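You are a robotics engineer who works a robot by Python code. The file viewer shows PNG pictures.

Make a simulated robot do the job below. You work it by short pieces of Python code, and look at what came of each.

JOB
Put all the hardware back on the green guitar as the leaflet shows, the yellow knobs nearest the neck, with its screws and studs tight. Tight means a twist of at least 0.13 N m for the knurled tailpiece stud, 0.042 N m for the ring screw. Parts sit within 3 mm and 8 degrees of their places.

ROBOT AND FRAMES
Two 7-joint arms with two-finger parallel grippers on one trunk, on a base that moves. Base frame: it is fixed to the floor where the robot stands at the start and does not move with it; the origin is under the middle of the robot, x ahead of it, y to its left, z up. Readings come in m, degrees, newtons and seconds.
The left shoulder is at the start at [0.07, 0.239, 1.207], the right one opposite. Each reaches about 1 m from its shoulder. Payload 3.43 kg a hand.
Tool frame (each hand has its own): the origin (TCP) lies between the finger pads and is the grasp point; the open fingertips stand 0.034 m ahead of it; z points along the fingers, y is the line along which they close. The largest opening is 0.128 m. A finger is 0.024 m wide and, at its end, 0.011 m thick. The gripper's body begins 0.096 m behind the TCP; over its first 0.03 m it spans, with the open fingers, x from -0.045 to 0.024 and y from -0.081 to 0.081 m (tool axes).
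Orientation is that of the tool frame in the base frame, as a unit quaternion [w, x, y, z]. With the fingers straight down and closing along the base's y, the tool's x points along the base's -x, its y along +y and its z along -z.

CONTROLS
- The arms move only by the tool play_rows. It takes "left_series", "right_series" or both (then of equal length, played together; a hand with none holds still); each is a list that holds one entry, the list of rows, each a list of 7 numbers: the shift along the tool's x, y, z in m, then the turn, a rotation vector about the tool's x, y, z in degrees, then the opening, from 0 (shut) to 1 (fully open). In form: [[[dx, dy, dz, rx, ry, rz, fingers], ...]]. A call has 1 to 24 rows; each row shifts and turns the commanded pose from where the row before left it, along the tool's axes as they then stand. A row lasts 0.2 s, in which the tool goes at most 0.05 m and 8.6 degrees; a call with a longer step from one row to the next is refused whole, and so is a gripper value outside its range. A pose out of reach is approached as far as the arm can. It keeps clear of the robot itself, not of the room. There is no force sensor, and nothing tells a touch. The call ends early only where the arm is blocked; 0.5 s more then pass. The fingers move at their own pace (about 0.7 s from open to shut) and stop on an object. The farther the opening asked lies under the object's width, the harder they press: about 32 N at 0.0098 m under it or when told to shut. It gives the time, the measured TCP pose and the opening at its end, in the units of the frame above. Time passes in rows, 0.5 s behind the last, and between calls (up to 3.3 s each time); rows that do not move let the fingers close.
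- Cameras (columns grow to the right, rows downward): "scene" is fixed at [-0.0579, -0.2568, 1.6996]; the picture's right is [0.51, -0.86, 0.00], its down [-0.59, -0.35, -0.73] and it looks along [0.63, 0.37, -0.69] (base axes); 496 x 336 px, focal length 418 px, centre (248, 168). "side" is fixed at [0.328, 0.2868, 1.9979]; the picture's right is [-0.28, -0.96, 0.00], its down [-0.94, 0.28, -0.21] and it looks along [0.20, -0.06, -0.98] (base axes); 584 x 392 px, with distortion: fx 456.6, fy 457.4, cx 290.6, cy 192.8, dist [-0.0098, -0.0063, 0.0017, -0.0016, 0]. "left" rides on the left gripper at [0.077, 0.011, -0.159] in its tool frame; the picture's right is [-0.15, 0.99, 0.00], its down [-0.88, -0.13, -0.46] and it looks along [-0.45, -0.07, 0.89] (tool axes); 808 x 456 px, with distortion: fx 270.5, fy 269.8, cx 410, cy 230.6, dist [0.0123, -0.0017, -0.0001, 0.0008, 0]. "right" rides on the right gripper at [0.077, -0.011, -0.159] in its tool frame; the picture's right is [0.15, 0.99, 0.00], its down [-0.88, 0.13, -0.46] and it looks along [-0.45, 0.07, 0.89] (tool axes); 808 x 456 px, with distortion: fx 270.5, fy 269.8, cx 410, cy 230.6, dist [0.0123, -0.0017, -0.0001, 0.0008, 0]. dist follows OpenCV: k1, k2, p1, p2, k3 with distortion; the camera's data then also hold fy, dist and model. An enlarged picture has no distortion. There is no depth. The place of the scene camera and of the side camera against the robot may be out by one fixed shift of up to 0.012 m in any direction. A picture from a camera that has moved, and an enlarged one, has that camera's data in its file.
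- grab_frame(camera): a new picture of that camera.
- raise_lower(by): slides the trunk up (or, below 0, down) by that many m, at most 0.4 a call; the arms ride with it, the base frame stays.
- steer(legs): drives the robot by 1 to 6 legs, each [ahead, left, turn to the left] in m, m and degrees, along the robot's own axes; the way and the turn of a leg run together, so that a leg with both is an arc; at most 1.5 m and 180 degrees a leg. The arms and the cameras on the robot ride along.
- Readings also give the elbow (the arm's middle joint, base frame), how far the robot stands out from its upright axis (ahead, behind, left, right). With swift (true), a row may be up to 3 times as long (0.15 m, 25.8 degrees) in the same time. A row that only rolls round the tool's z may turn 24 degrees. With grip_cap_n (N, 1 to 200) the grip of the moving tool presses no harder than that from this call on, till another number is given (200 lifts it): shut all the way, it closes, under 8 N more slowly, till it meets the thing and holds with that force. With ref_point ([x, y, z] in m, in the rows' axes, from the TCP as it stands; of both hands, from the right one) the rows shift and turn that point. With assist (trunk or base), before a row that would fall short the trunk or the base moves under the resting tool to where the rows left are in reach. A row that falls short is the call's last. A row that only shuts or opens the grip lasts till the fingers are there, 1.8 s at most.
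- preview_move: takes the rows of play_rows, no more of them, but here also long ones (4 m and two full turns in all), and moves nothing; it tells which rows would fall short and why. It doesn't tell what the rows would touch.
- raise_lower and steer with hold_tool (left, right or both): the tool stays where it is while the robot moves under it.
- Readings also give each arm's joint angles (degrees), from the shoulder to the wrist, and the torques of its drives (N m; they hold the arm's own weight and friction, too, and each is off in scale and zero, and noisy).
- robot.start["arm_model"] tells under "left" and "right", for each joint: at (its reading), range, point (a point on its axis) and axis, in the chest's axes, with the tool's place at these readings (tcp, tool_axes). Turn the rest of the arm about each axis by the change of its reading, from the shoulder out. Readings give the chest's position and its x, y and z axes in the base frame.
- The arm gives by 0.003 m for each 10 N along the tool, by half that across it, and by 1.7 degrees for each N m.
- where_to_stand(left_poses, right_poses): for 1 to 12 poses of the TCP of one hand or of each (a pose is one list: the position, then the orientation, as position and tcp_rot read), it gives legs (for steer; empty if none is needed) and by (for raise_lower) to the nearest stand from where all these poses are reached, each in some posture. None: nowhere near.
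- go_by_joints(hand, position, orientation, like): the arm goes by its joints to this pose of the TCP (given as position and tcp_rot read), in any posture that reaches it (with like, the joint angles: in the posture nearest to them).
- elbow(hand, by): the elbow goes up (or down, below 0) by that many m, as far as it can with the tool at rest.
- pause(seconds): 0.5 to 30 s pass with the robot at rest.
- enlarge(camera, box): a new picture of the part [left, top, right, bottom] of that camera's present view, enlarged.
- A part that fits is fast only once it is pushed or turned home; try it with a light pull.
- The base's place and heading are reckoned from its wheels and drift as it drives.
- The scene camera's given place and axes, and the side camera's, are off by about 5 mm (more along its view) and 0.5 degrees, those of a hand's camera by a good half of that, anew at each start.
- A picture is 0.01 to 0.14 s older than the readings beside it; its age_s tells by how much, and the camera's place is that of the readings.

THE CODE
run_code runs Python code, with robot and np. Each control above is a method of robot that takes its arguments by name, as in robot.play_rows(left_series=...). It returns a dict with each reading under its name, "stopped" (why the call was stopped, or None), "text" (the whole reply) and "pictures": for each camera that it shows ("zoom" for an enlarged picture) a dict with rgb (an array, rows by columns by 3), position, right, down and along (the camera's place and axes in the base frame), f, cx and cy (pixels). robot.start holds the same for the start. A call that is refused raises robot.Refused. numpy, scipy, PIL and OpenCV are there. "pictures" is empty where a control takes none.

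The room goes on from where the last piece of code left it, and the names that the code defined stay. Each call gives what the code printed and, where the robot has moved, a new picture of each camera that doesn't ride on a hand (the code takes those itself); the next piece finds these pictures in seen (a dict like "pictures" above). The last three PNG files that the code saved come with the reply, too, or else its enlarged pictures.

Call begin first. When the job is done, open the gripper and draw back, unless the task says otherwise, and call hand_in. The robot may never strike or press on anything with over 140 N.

Request:
begin()

```text
The code runs in /workdir/runs/start0.
t: 0.0
left_position: [0.4507, 0.2642, 1.1345]
left_tcp_rot: [-0.001, 0.001, 1.0, 0.0]
left_gripper_width: 0.1279
left_joint angles: [104.7, 54.6, -78.6, 126.4, 111.1, -103.3, 75.2]
left_joint torques: [17.96, -2.8, 8.2, -2.67, 0.15, 0.03, -0.03]
left_elbow: [0.3325, 0.5693, 1.2827]
right_position: [0.334, -0.1398, 1.2348]
right_tcp_rot: [-0.001, 0.0, 1.0, 0.0]
right_gripper_width: 0.128
right_joint angles: [102.2, 26.9, -48.0, 131.4, -47.1, 114.9, -61.4]
right_joint torques: [21.08, 0.28, 5.71, -4.97, -0.06, 0.08, 0.07]
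right_elbow: [0.4483, -0.4134, 1.3159]
trunk travel left (down, up): [-0.687, 0.253]
robot x, y, heading: [0.0002, 0.0011, -0.1]
stands out: [0.54, 0.299, 0.645, 0.493]
chest position: [0.005, 0.0008, 1.2059]
chest axes: [[1.0, 0.0, -0.0036], [0.0, 1.0, -0.0007], [0.0036, 0.0007, 1.0]]
at 0 s; pictures: scene, side
```

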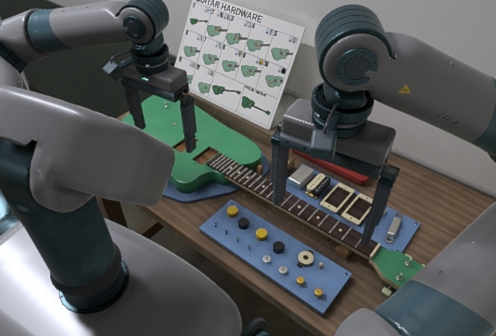

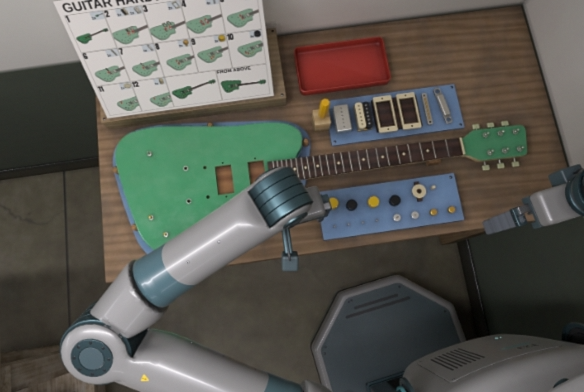

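```python
from PIL import Image
import json
print(robot.start.keys())
print(robot.start['arm_model'])
def save(p,name,scale=1):
    im=Image.fromarray(p['rgb'] if isinstance(p,dict) else p)
    if scale!=1: im=im.resize((int(im.width*scale),int(im.height*scale)),Image.LANCZOS)
    im.save(name)
r=robot.enlarge(camera='side',box=[50,0,290,130]); print(r['text']); save(r['pictures']['zoom'],'a.png'); print(r['pictures']['zoom']['rgb'].shape)
r=robot.enlarge(camera='scene',box=[170,0,310,135]); save(r['pictures']['zoom'],'b.png')
r=robot.enlarge(camera='side',box=[300,70,480,250]); save(r['pictures']['zoom'],'c.png')
```

```text
dict_keys(['stopped', 'text', 't', 'left_position', 'left_tcp_rot', 'left_gripper_width', 'left_joint angles', 'left_joint torques', 'left_elbow', 'right_position', 'right_tcp_rot', 'right_gripper_width', 'right_joint angles', 'right_joint torques', 'right_elbow', 'trunk travel left (down, up)', 'robot x, y, heading', 'stands out', 'chest position', 'chest axes', 'pictures', 'arm_model'])
{'left': {'at': [104.75, 54.61, -78.57, 126.41, 111.13, -103.26, 75.19], 'range': [[-66.0, 170.0], [-23.0, 147.0], [-147.0, 147.0], [2.0, 144.0], [-164.0, 164.0], [-115.0, 115.0], [-172.0, 172.0]], 'point': [[0.0657, 0.1625, 0.0007], [0.0657, 0.2386, 0.0008], [0.1376, 0.3434, 0.02], [0.3289, 0.5693, 0.078], [0.3843, 0.4783, 0.1145], [0.4411, 0.263, 0.1673], [0.4414, 0.263, 0.1123]], 'axis': [[0.0, -1.0, -0.0007], [-0.258, -0.0007, 0.9661], [-0.5596, -0.8151, -0.15], [0.409, -0.1141, -0.9054], [-0.2481, 0.9409, -0.2307], [-0.9666, -0.2564, -0.0061], [-0.0062, -0.0003, 1.0]], 'slides': [False, False, False, False, False, False, False], 'tcp': [0.4426, 0.2631, -0.0687], 'tool_axes': [[-1.0, -0.0007, -0.0062], [-0.0007, 1.0, 0.0003], [0.0062, 0.0003, -1.0]]}, 'right':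 {'at': [102.17, 26.93, -48.04, 131.36, -47.08, 114.86, -61.45], 'range': [[-66.0, 170.0], [-23.0, 147.0], [-147.0, 147.0], [2.0, 144.0], [-164.0, 164.0], [-115.0, 115.0], [-172.0, 172.0]], 'point': [[0.0657, -0.1641, 0.0005], [0.0657, -0.2403, 0.0004], [0.1776, -0.2985, 0.025], [0.4448, -0.4127, 0.1059], [0.4232, -0.3237, 0.1713], [0.3233, -0.1414, 0.2671], [0.3237, -0.1413, 0.2121]], 'axis': [[0.0, -1.0, -0.0007], [0.2143, 0.0007, -0.9768], [0.8709, -0.453, 0.1908], [-0.4551, -0.5966, 0.661], [-0.4362, 0.7966, 0.4186], [-0.8784, -0.4779, -0.006], [0.0062, 0.0011, -1.0]], 'slides': [False, False, False, False, False, False, False], 'tcp': [0.3248, -0.1411, 0.0311], 'tool_axes': [[-1.0, 0.0, -0.0062], [0.0, 1.0, 0.0011], [0.0062, 0.0011, -1.0]]}}
2.42 times; it has an f, cx and cy of its own
(391, 584, 3)
at 0 s; pictures: a.png, b.png, c.png
```

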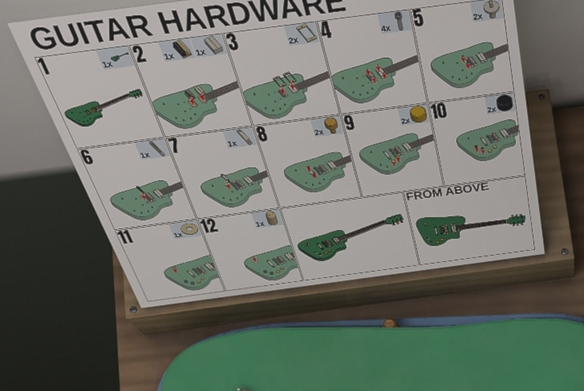

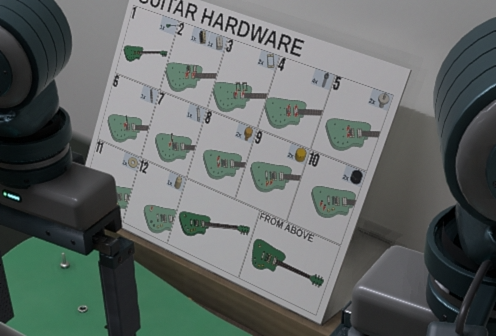

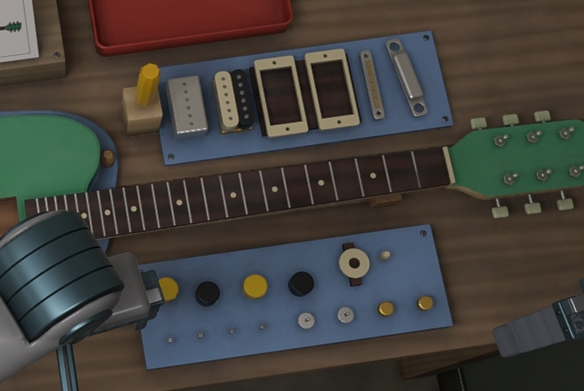

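```python
def zoom(cam,box):
    return robot.enlarge(camera=cam,box=list(box))['pictures']['zoom']
def montage(ims,cols):
    ims=[i['rgb'] if isinstance(i,dict) else np.asarray(i) for i in ims]
    h=max(i.shape[0] for i in ims); w=max(i.shape[1] for i in ims)
    rows=(len(ims)+cols-1)//cols
    M=np.zeros((rows*h,cols*w,3),np.uint8)
    for k,i in enumerate(ims):
        M[k//cols*h:k//cols*h+i.shape[0],k%cols*w:k%cols*w+i.shape[1]]=i
    return M
z=[zoom('side',b) for b in ([65,0,160,64],[130,-0,225,64],[185,0,280,64],[80,55,175,119],[130,45,225,109],[185,35,280,99])]
save(montage(z[:2]+z[3:5],2),'a.png',1.4)
save(montage([z[2],z[5]],2),'b.png',1.4)
```

```text
at 0 s; pictures: a.png, b.png
```

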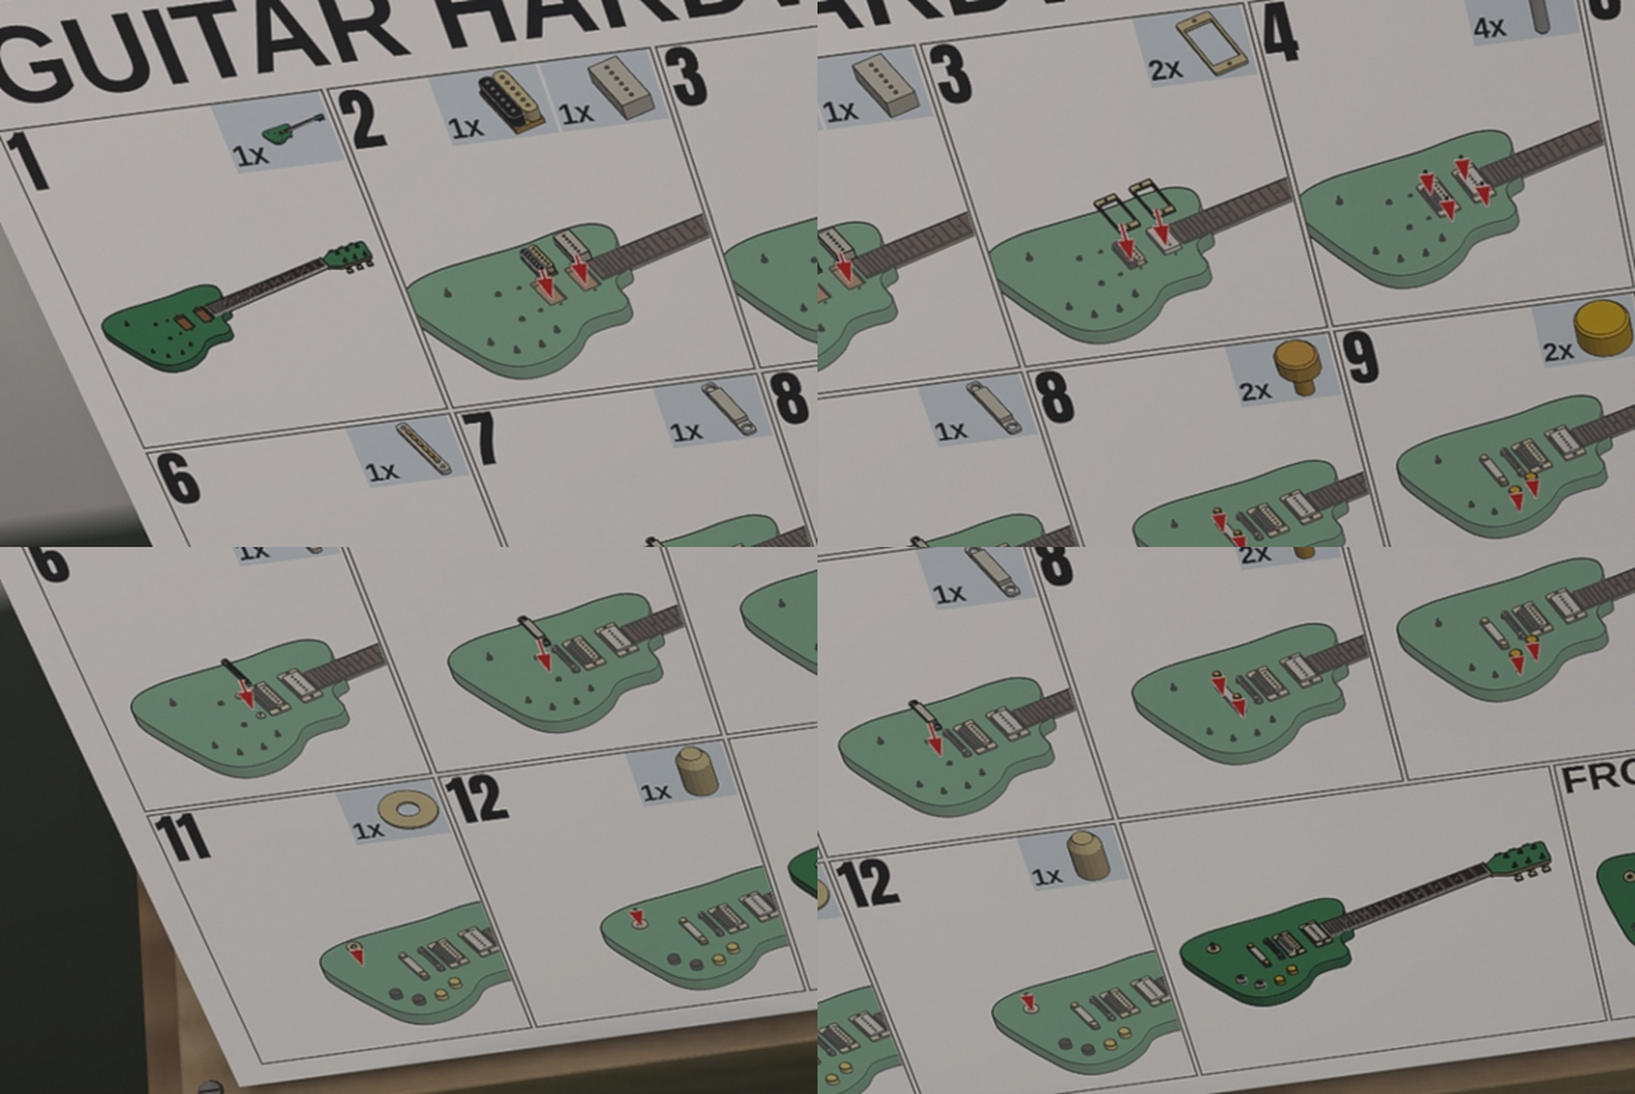

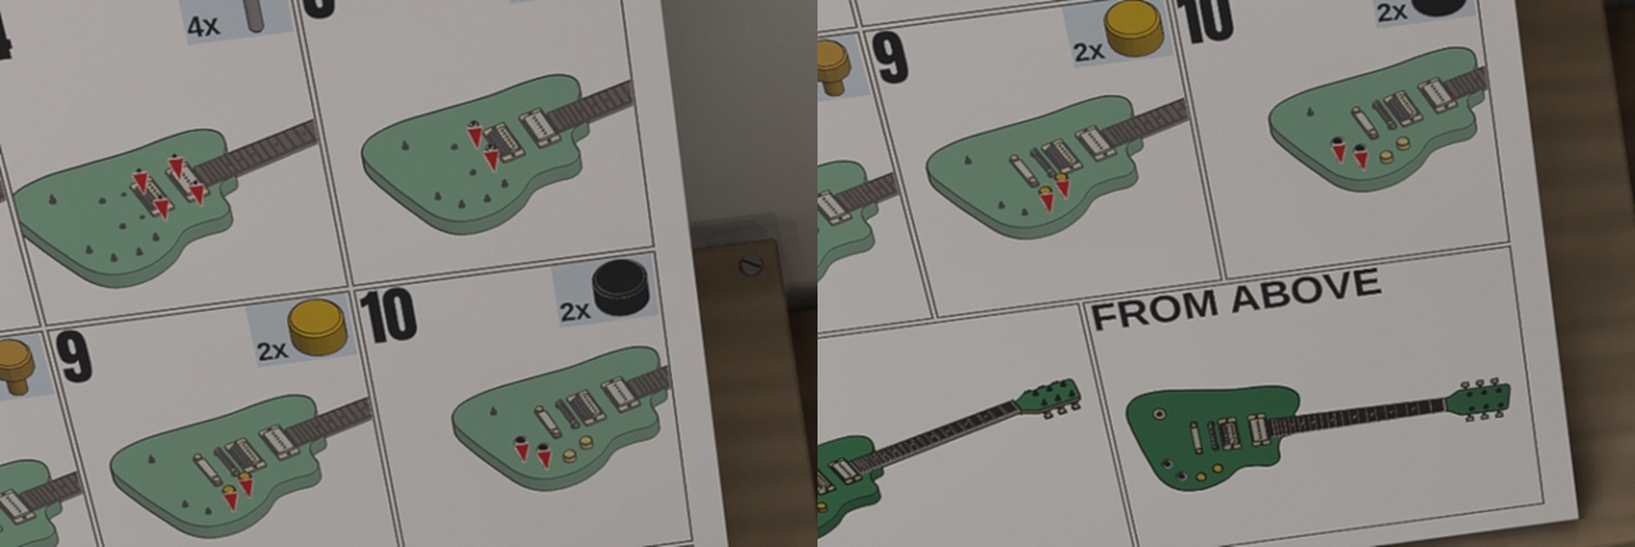

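```python
L=robot.grab_frame(camera='left'); R=robot.grab_frame(camera='right')
print(L['text'])
print({k:v for k,v in L['pictures']['left'].items() if k!='rgb'})
save(L['pictures']['left'],'a.png',1.5); save(R['pictures']['right'],'b.png',1.5)
print({k:v for k,v in robot.start['pictures']['side'].items() if k!='rgb'})
print({k:v for k,v in z[0].items() if k!='rgb'})
import time
```

```text
taken
{'position': array([0.3738, 0.2763, 1.2917]), 'right': array([ 1.467e-01,  9.891e-01, -5.000e-04]), 'down': array([ 0.8807, -0.1304,  0.4555]), 'along': array([ 0.4505, -0.0673, -0.8903]), 'f': 270.5, 'cx': 410.0, 'cy': 230.6, 'fy': 269.8, 'dist': array([ 0.0123, -0.0017, -0.0001,  0.0008,  0.    ]), 'model': 'radial', 'age_s': 0.03}
{'position': array([0.328 , 0.2868, 1.9979]), 'right': array([-0.2821, -0.9594,  0.    ]), 'down': array([-0.9377,  0.2757, -0.2112]), 'along': array([ 0.2026, -0.0596, -0.9774]), 'f': 456.6, 'cx': 290.6, 'cy': 192.8, 'fy': 457.4, 'dist': array([-0.0098, -0.0063,  0.0017, -0.0016,  0.    ]), 'model': 'radial', 'age_s': 0.039}
{'position': array([0.328 , 0.2868, 1.9979]), 'right': array([-0.2821, -0.9594,  0.    ]), 'down': array([-0.9377,  0.2757, -0.2112]), 'along': array([ 0.2026, -0.0596, -0.9774]), 'f': 2757.7, 'cx': 1370.5, 'cy': 1170.3, 'age_s': 0.039}
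at 0 s; pictures: a.png, b.png
```

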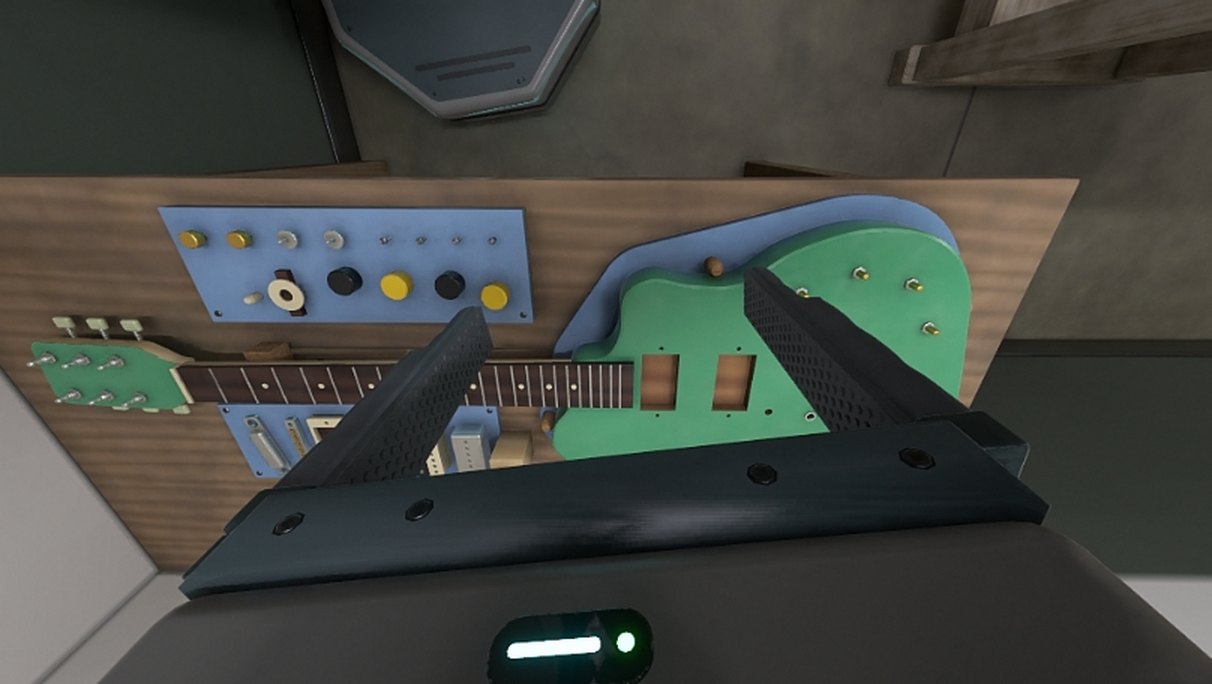

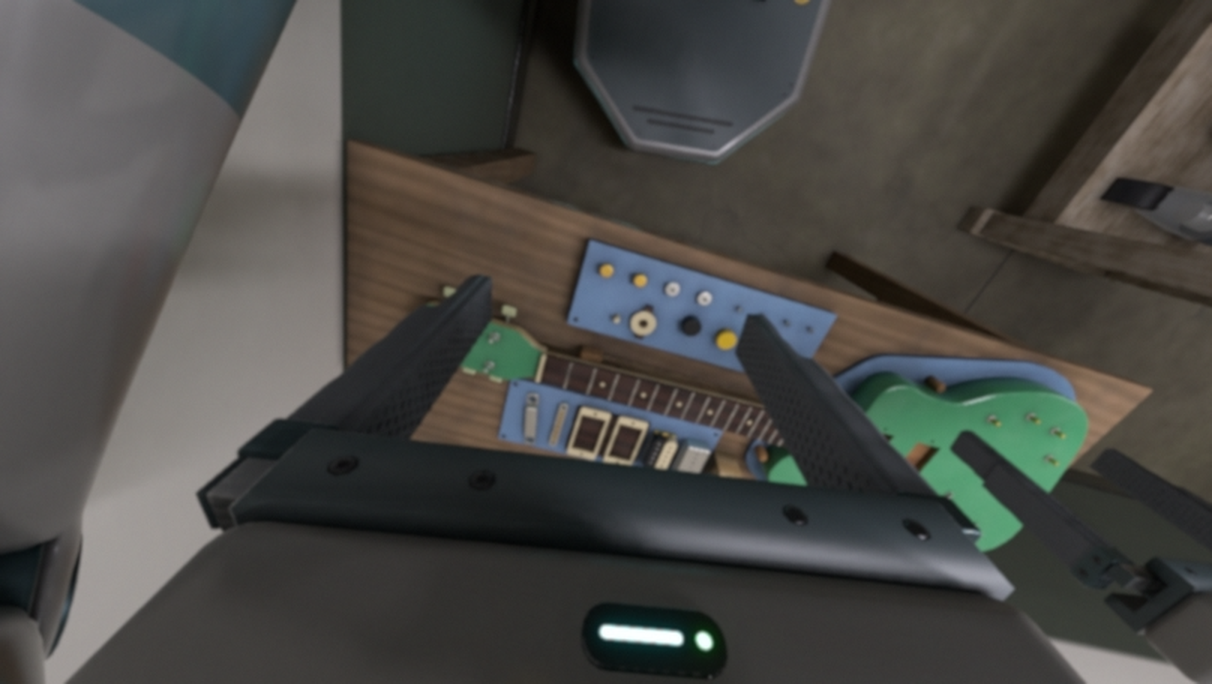

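```python
import cv2, pickle
from scipy.spatial.transform import Rotation as Rot
from scipy.optimize import least_squares
np.set_printoptions(precision=4,suppress=True,linewidth=160)
def q2R(q): return Rot.from_quat([q[1],q[2],q[3],q[0]]).as_matrix()
def R2q(R):
    q=Rot.from_matrix(R).as_quat(); return [float(q[3]),float(q[0]),float(q[1]),float(q[2])]
def camR(p): 
    M=np.array([p['right'],p['down'],p['along']],float).T
    u,s,vt=np.linalg.svd(M); return u@vt
def camK(p): return np.array([[p['f'],0,p['cx']],[0,p.get('fy',p['f']),p['cy']],[0,0,1.]])
def ray(p,u,v):
    d=np.array(p.get('dist',np.zeros(5)),float)
    x=cv2.undistortPoints(np.array([[[u,v]]],float),camK(p),d)[0,0]
    r=camR(p)@np.array([x[0],x[1],1.]); return np.array(p['position'],float),r/np.linalg.norm(r)
def proj(p,X):
    X=np.atleast_2d(np.array(X,float)); Xc=(X-np.array(p['position']))@camR(p)
    d=np.array(p.get('dist',np.zeros(5)),float)
    uv=cv2.projectPoints(Xc,np.zeros(3),np.zeros(3),camK(p),d)[0][:,0]
    return uv if len(uv)>1 else uv[0]
def onz(p,u,v,z):
    o,r=ray(p,u,v); return o+r*(z-o[2])/r[2]
def tri(obs):
    A=np.zeros((3,3));b=np.zeros(3);rs=[]
    for p,u,v in obs:
        o,r=ray(p,u,v);M=np.eye(3)-np.outer(r,r);A+=M;b+=M@o;rs.append((o,r))
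    X=np.linalg.solve(A,b)
    return X,[round(float(np.linalg.norm(np.cross(X-o,r))),4) for o,r in rs]
pl=L['pictures']['left']; pr=R['pictures']['right']; ps=robot.start['pictures']['side']; pc=robot.start['pictures']['scene']
print('yellow2',tri([(pl,396/1.5,285/1.5),(pr,726/1.5,340/1.5),(ps,374,201.5),(pc,262,233)]))
print('washer',tri([(pl,286/1.5,293/1.5),(pr,643/1.5,323/1.5),(ps,419,190.5),(pc,306,258)]))
print('stud',tri([(pl,192/1.5,238/1.5),(pr,606/1.5,270/1.5),(ps,452.5,210),(pc,319,292)]))
print('hole',tri([(pl,768/1.5,412/1.5),(ps,205,167)]))
print('pot',tri([(pl,930/1.5,328/1.5),(pr,1050/1.5,460/1.5),(ps,151,217)]))
print('tablecorner',tri([(pl,1078/1.5,180/1.5),(pr,1152/1.5,388/1.5),(ps,105,286)]))
for n,(u,v) in dict(sw=(149,155),drv=(322,118),pu1=(343,118),tail=(444,105),leaf=(110,128),leaf2=(286,104),tray=(343,66)).items(): print(n,onz(ps,u,v,0.88))
```

```text
yellow2 (array([0.4781, 0.0323, 0.9022]), [0.0091, 0.0024, 0.0025, 0.0114])
washer (array([ 0.472 , -0.0846,  0.8969]), [0.009, 0.0041, 0.0022, 0.011])
stud (array([ 0.4055, -0.1442,  0.8998]), [0.0095, 0.0044, 0.0047, 0.0121])
hole (array([0.6727, 0.4052, 0.9167]), [0.0014, 0.0014])
pot (array([0.5888, 0.5579, 0.9219]), [0.0032, 0.0027, 0.0011])
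tablecorner (array([0.4763, 0.718 , 0.8567]), [0.0027, 0.0048, 0.007])
sw [0.7563 0.5372 0.88  ]
drv [0.7273 0.0842 0.88  ]
pu1 [0.7119 0.0318 0.88  ]
tail [ 0.6721 -0.234   0.88  ]
leaf [0.8561 0.6182 0.88  ]
leaf2 [0.7909 0.1631 0.88  ]
tray [ 0.8522 -0.0134  0.88  ]
at 0 s; pictures: none, as the robot has not moved
```

```python
a=zoom('right',[380,160,560,262]); b=zoom('left',[110,130,360,220]); c=zoom('left',[400,140,660,290])
print(a['rgb'].shape,a['f'])
save(a,'a.png',1.5);save(b,'b.png',1.5);save(c,'c.png',1.5)
```

```text
(455, 808, 3) 1205.3
at 0 s; pictures: a.png, b.png, c.png
```

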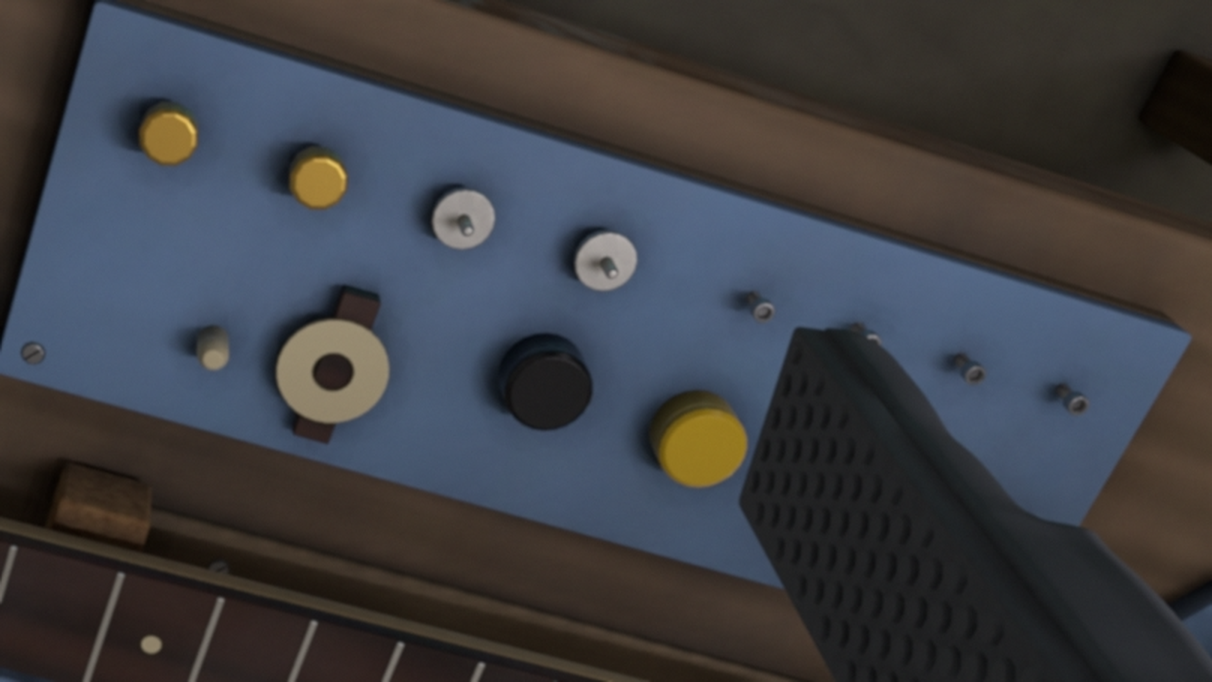

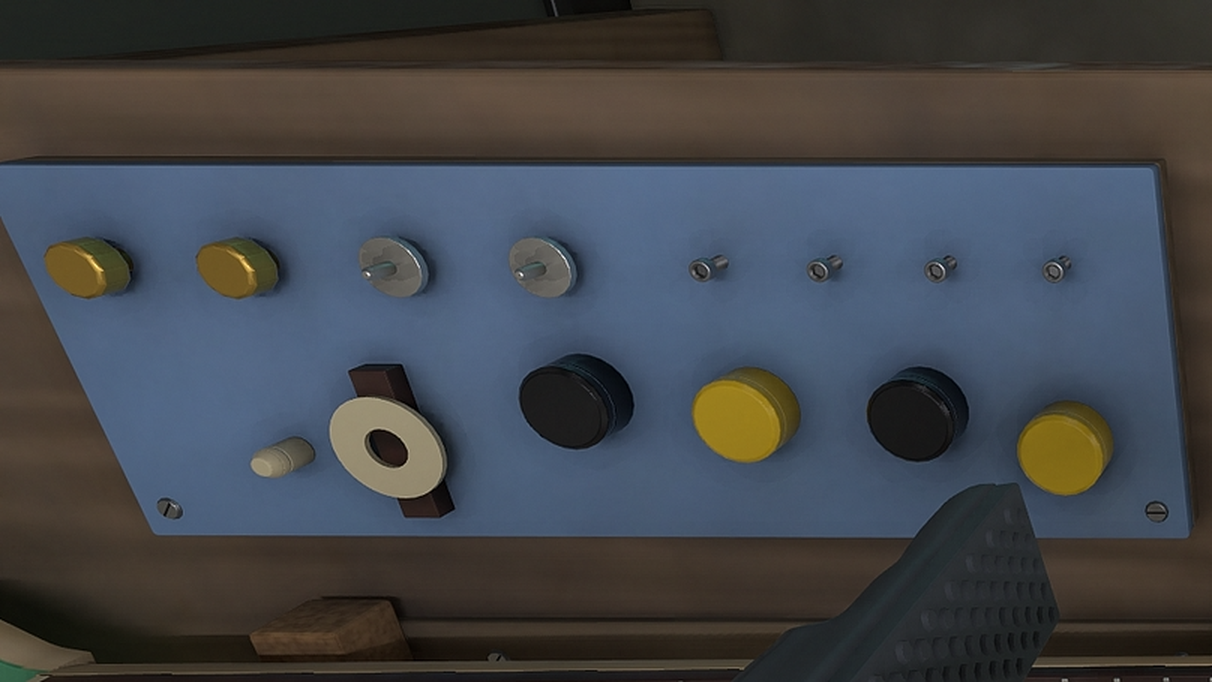

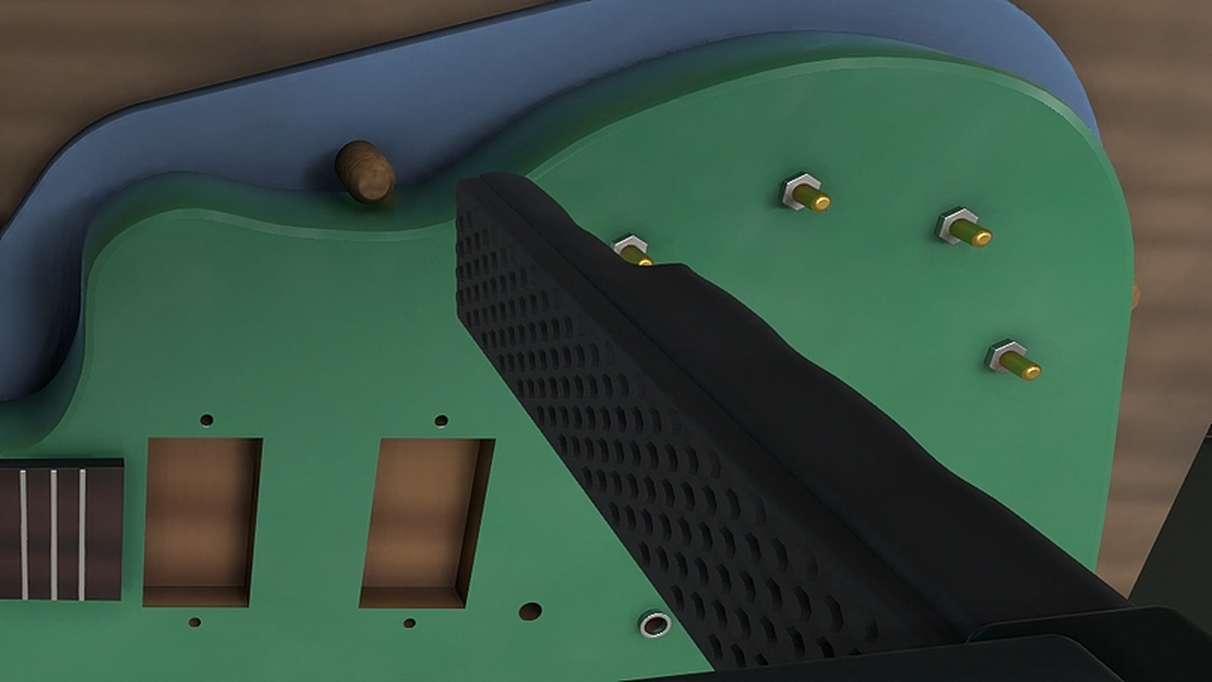

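```python
S={'last':robot.start}
CMD={h:(np.array(robot.start[h+'_position']),q2R(robot.start[h+'_tcp_rot'])) for h in('left','right')}
GR={'left':1.0,'right':1.0}
D0=np.diag([-1.,1,-1])
def Rz(a): return Rot.from_euler('z',a,degrees=True).as_matrix()
def Rx(a): return Rot.from_euler('x',a,degrees=True).as_matrix()
def Ry(a): return Rot.from_euler('y',a,degrees=True).as_matrix()
def down(yaw=0,tilt=0,roll=0): return Rz(yaw)@Ry(-tilt)@Rx(roll)@D0   # tilt>0: fingers lean to point ahead
def pose(h):
    r=S['last']; return np.array(r[h+'_position']),q2R(r[h+'_tcp_rot'])
def upd(r):
    if 'left_position' in r: S['last']=r
    if r.get('stopped'): print('STOPPED:',r['stopped'])
    return r
def rows_to(p0,R0,p1,R1,g,step=0.04,ang=8.0,nmin=1):
    rv=Rot.from_matrix(R0.T@R1).as_rotvec(degrees=True)
    n=int(max(nmin,np.ceil(np.linalg.norm(p1-p0)/step-1e-9),np.ceil(np.linalg.norm(rv)/ang-1e-9)))
    rows=[];Rc=R0.copy();dR=Rot.from_rotvec(rv/n,degrees=True).as_matrix()
    for i in range(n):
        d=Rc.T@(p1-p0)/n; rows.append([*map(float,d),*map(float,rv/n),float(g)]); Rc=Rc@dR
    return rows
def play(h,rows,**kw):
    r=None
    for i in range(0,len(rows),24):
        ch=rows[i:i+24]
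        r=upd(robot.play_rows(**{h+'_series':[ch]},**kw))
        p,R=CMD[h]
        for w in ch:
            p=p+R@np.array(w[:3]); R=R@Rot.from_rotvec(w[3:6],degrees=True).as_matrix()
        CMD[h]=(p,R); GR[h]=ch[-1][6]
        if r.get('stopped'):
            print(r['text'][:600]); CMD[h]=pose(h); break
    return r
def err(h):
    p,R=pose(h);pc_,Rc=CMD[h]
    return (p-pc_)*1000,Rot.from_matrix(R@Rc.T).as_rotvec(degrees=True)
def st(h='left'):
    r=S['last'];e=err(h)
    print(h,'t',r['t'],'pos',np.array(r[h+'_position']),'err mm',e[0].round(1),'deg',e[1].round(2),'w',r[h+'_gripper_width'],'q',r[h+'_joint angles'],'tau',r[h+'_joint torques'])
def mv(h,p=None,R=None,g=None,step=0.04,ang=8.0,hold=0,**kw):
    p0,R0=CMD[h]
    p=p0 if p is None else np.array(p,float); R=R0 if R is None else R; g=GR[h] if g is None else g
    rows=rows_to(p0,R0,p,R,g,step,ang)+[[0,0,0,0,0,0,float(g)]]*hold
    return play(h,rows,**kw)
def grab(cam):
    p=robot.grab_frame(camera=cam)['pictures'][cam]
    if cam in CMD: p['tcp']=pose(cam); p['hand']=cam
    return p
def zoom(cam,box):
    p=robot.enlarge(camera=cam,box=[float(b) for b in box])['pictures']['zoom']
    if cam in CMD: p['tcp']=pose(cam); p['hand']=cam
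    return p
mv('left',[0.60,0.42,1.10],down(-8)); st()
p1=grab('left'); save(p1,'a.png',1.5)
upd(robot.pause(seconds=0.5)); st()
print(S['last']['text'])
```

```text
left t 2.5 pos [0.6011 0.42   1.1019] err mm [ 1.1 -0.   1.9] deg [-0.24 -0.21  0.43] w 0.1279 q [98.3, 58.5, -81.1, 94.4, 95.7, -105.2, 29.4] tau [21.46, -2.52, 9.74, -0.55, 0.16, -0.05, -0.01]
left t 3.0 pos [0.6013 0.42   1.1019] err mm [ 1.3 -0.   1.9] deg [-0.24 -0.21  0.43] w 0.1279 q [98.3, 58.5, -81.1, 94.4, 95.7, -105.2, 29.4] tau [21.23, -2.47, 9.81, -0.6, 0.11, 0.02, -0.03]
t: 3.0
left_position: [0.6013, 0.42, 1.1019]
left_tcp_rot: [0.002, 0.066, 0.998, -0.002]
left_gripper_width: 0.1279
left_joint angles: [98.3, 58.5, -81.1, 94.4, 95.7, -105.2, 29.4]
left_joint torques: [21.23, -2.47, 9.81, -0.6, 0.11, 0.02, -0.03]
left_elbow: [0.3171, 0.588, 1.25]
right_position: [0.3342, -0.1394, 1.2346]
right_tcp_rot: [-0.001, 0.0, 1.0, -0.001]
right_gripper_width: 0.128
right_joint angles: [102.1, 26.9, -48.1, 131.4, -47.1, 114.8, -61.4]
right_joint torques: [20.99, 0.89, 5.63, -4.89, -0.06, 0.06, 0.07]
right_elbow: [0.4483, -0.4134, 1.3159]
trunk travel left (down, up): [-0.687, 0.253]
robot x, y, heading: [0.0002, 0.0011, -0.1]
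stands out: [0.656, 0.299, 0.666, 0.493]
chest position: [0.0053, 0.0012, 1.2061]
chest axes: [[1.0, 0.0, -0.0038], [0.0, 1.0, -0.001], [0.0038, 0.001, 1.0]]
at 3 s; pictures: scene, side, a.png
```

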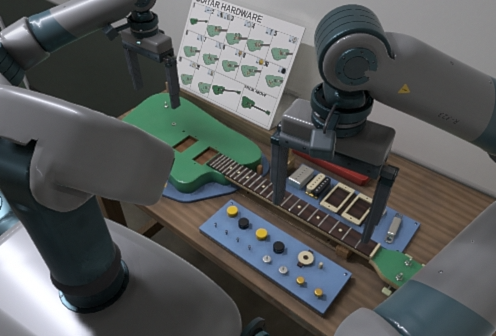

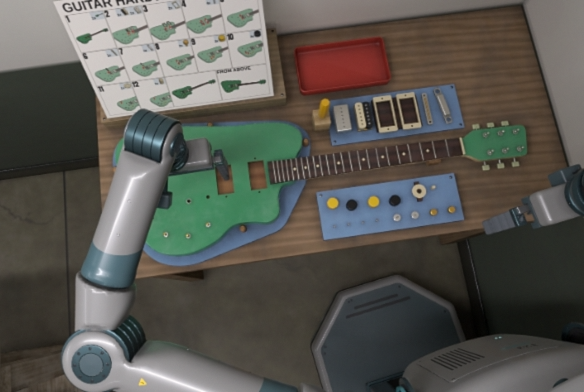

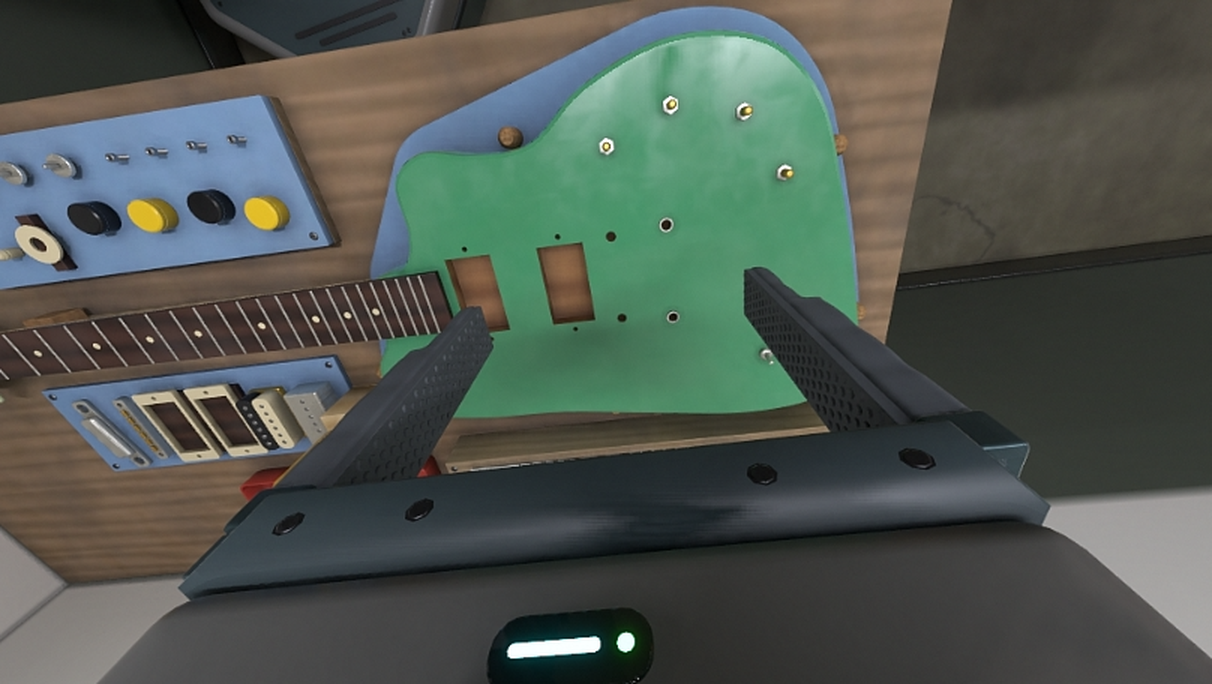

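```python
PICS={'p1':p1,'p0':pl}
mv('left',[0.68,0.42,1.14],down(-8,45)); st()
p2=grab('left'); save(p2,'a.png',1.5)
```

```text
left t 4.7 pos [0.6773 0.4213 1.1423] err mm [-2.7  1.3  2.3] deg [ 0.06 -0.16  0.33] w 0.1279 q [90.2, 70.3, -73.4, 111.0, 70.8, -67.7, 35.4] tau [16.84, 0.84, 10.47, -0.42, -0.42, 0.77, -0.01]
at 5 s; pictures: scene, side, a.png
```

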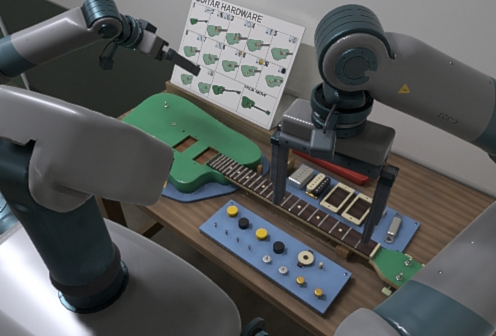

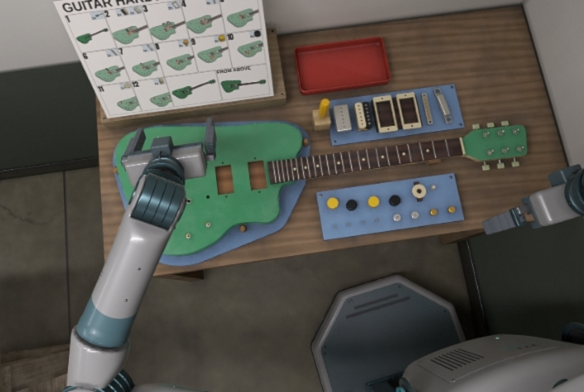

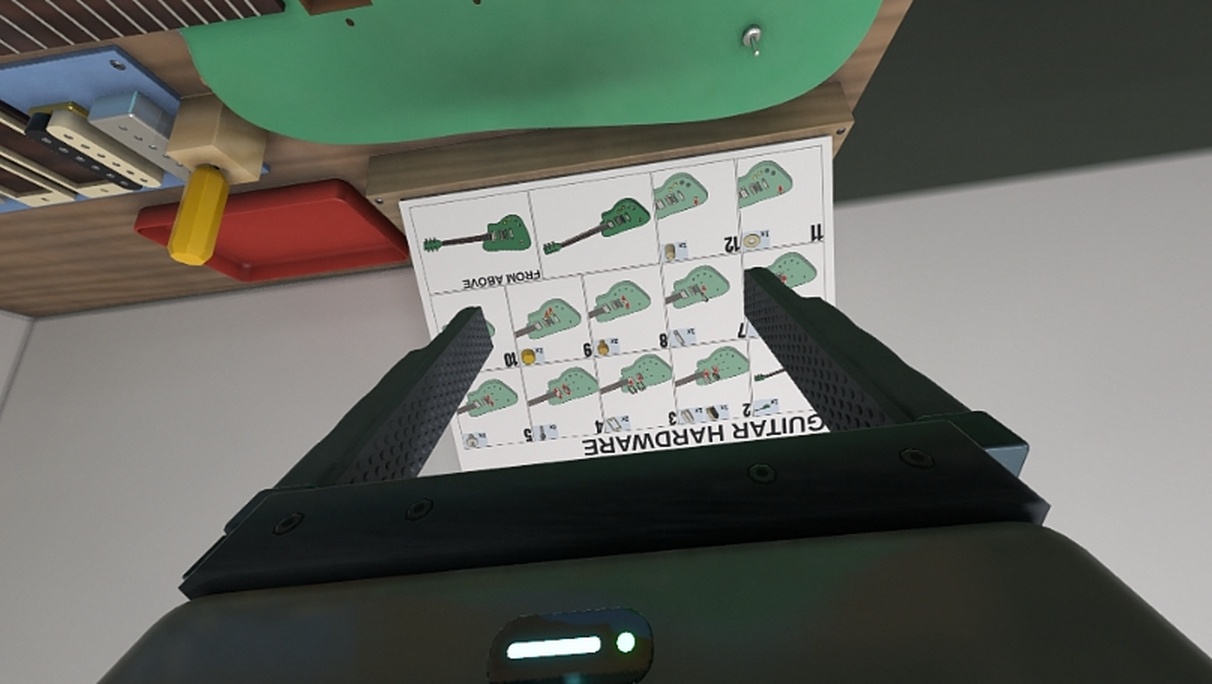

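```python
PICS['p2']=p2
a=zoom('left',[390,218,525,294]); b=zoom('left',[275,118,410,194]); c=zoom('left',[295,230,430,306])
for i,n in zip((a,b,c),'abc'): save(i['rgb'][::-1,::-1].copy(),n+'.png',2)
```

```text
at 5 s; pictures: a.png, b.png, c.png
```

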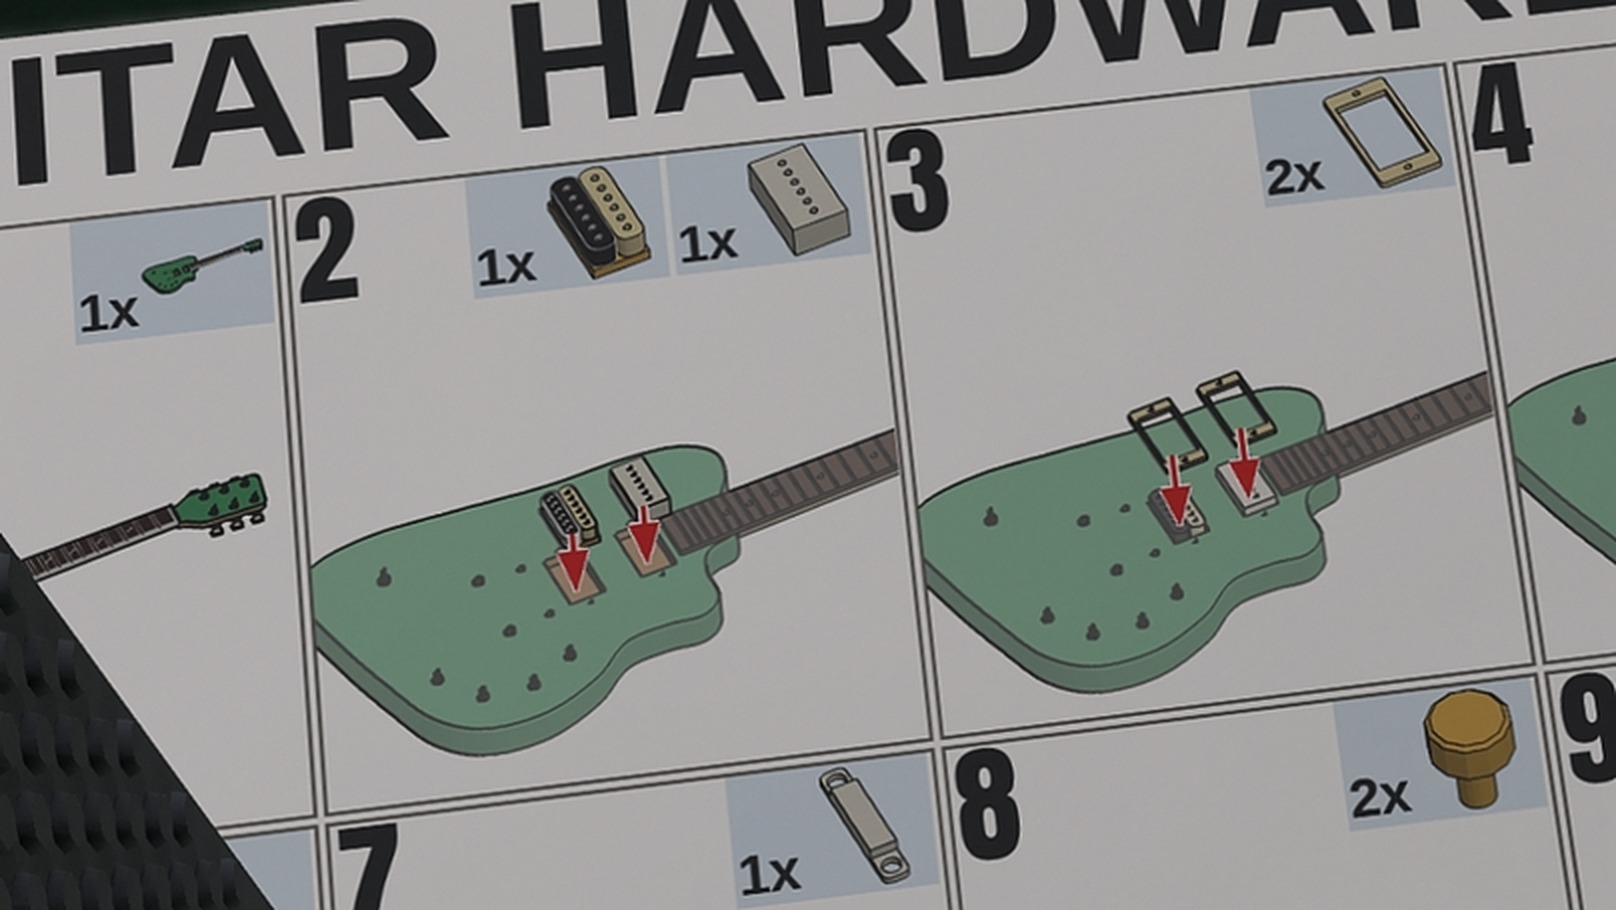

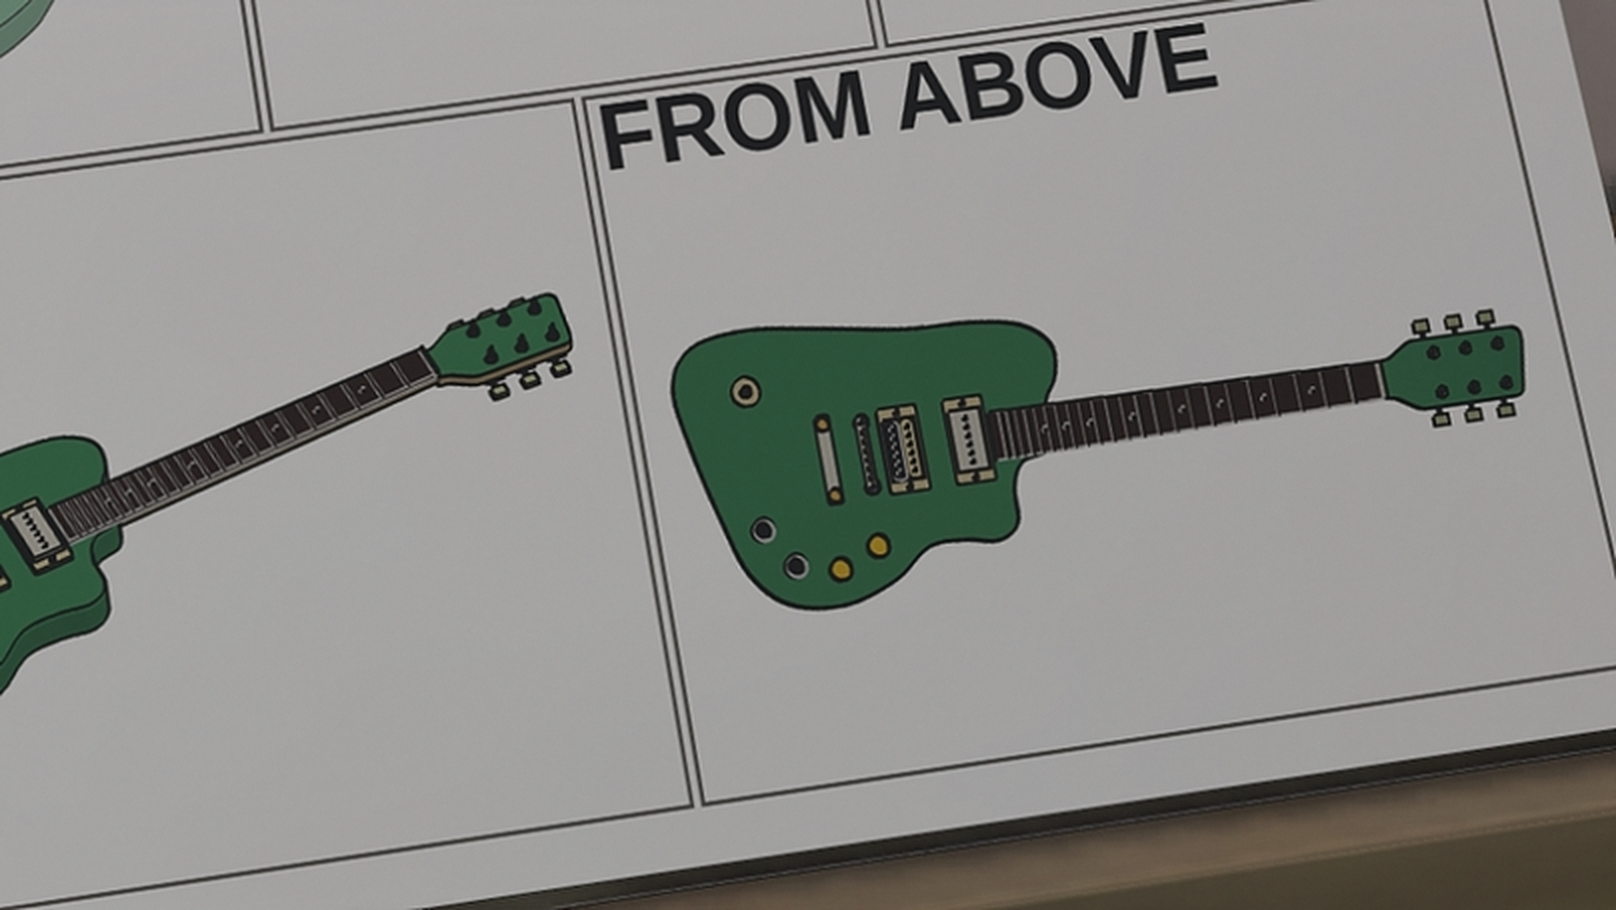

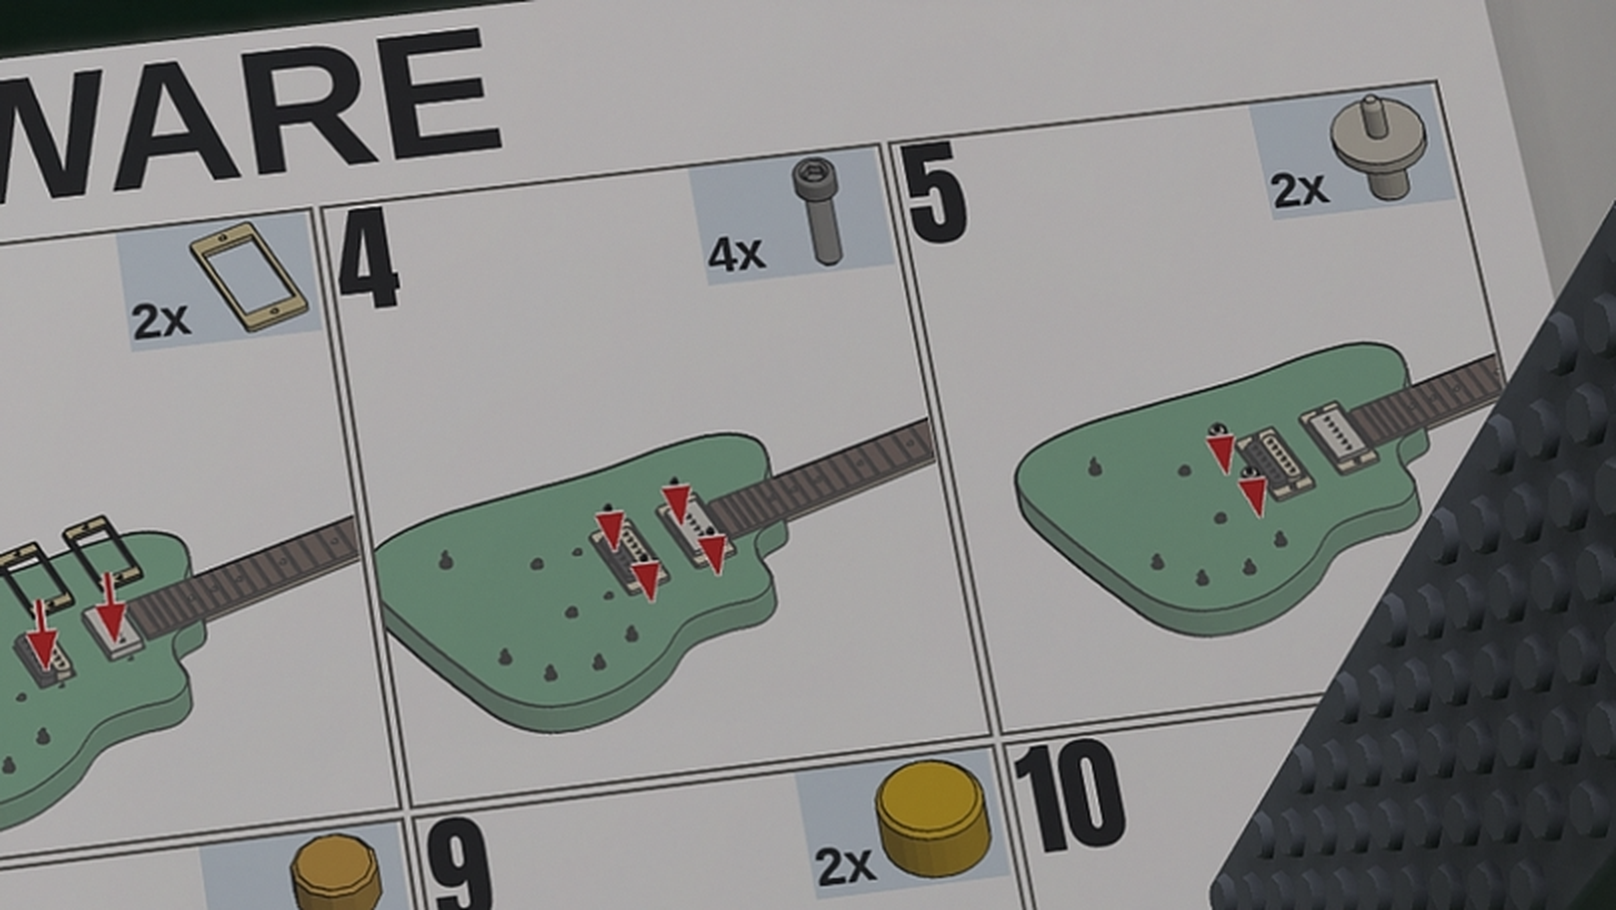

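```python
upd(robot.pause(seconds=1)); st()
FE0={'s1':(464.5,249),'s3':(557,236.5),'s4':(575.5,329),'b1':(611,236.5),'b2':(622,317.5),'t1':(666.5,225),'t2':(673,317)}
G={k:onz(p1,u/1.5,v/1.5,0.92) for k,(u,v) in FE0.items()}
G['s2']=G['s1']+G['s4']-G['s3']
for k in G: print(k,G[k])
def zoom_at(cam,X,z=6,base=None):
    base=base or grab(cam)
    uv=proj(base,X); H,W=base['rgb'].shape[:2]; w=W/z;h=H/z
    l=float(np.clip(uv[0]-w/2,0,W-w)); t=float(np.clip(uv[1]-h/2,0,H-h))
    return zoom(cam,[round(l),round(t),round(l+w),round(t+h)])
GC=np.mean([G[k] for k in G],0)
t0=time.time()
mv('left',[GC[0]+0.03,GC[1],1.04],down(-8),hold=3); st()
t1=time.time()
b=grab('left'); a=zoom_at('left',GC,3,b); print(t1-t0,time.time()-t1)
def mark(p,pts,scale=1.5,col=(255,0,0)):
    im=cv2.resize(p['rgb'],None,fx=scale,fy=scale,interpolation=cv2.INTER_CUBIC)
    items=pts.items() if isinstance(pts,dict) else [('',x) for x in pts]
    for k,X in items:
        uv=(proj(p,X)+0.5)*scale-0.5
        if np.all(np.abs(uv)<1e4):
            c=(int(round(uv[0])),int(round(uv[1])))
            cv2.drawMarker(im,c,col,cv2.MARKER_CROSS,9,1); cv2.putText(im,str(k),(c[0]+6,c[1]-6),0,0.5,col,1)
    return im
save(mark(a,G),'a.png'); save(b,'b.png',1.5)
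```

```text
left t 5.7 pos [0.6771 0.4215 1.1419] err mm [-2.9  1.5  1.9] deg [-0.04 -0.16  0.29] w 0.1279 q [90.1, 70.4, -73.4, 111.0, 70.8, -67.7, 35.4] tau [17.45, 0.12, 10.22, -0.76, -0.32, 0.69, -0.05]
s1 [0.5706 0.2973 0.92  ]
s3 [0.5822 0.3757 0.92  ]
s4 [0.6669 0.3634 0.92  ]
b1 [0.5946 0.4188 0.92  ]
b2 [0.6676 0.408  0.92  ]
t1 [0.5983 0.4652 0.92  ]
t2 [0.68   0.4528 0.92  ]
s2 [0.6553 0.285  0.92  ]
left t 7.6 pos [0.6553 0.385  1.0424] err mm [-1.6  1.7  2.4] deg [-0.34  0.02  0.2 ] w 0.1279 q [93.8, 51.3, -83.8, 86.9, 92.0, -99.0, 28.2] tau [24.26, -0.31, 9.88, -0.34, 0.0, 0.13, -0.05]
1.355954885482788 1.8456053733825684
at 8 s; pictures: scene, side, a.png, b.png
```

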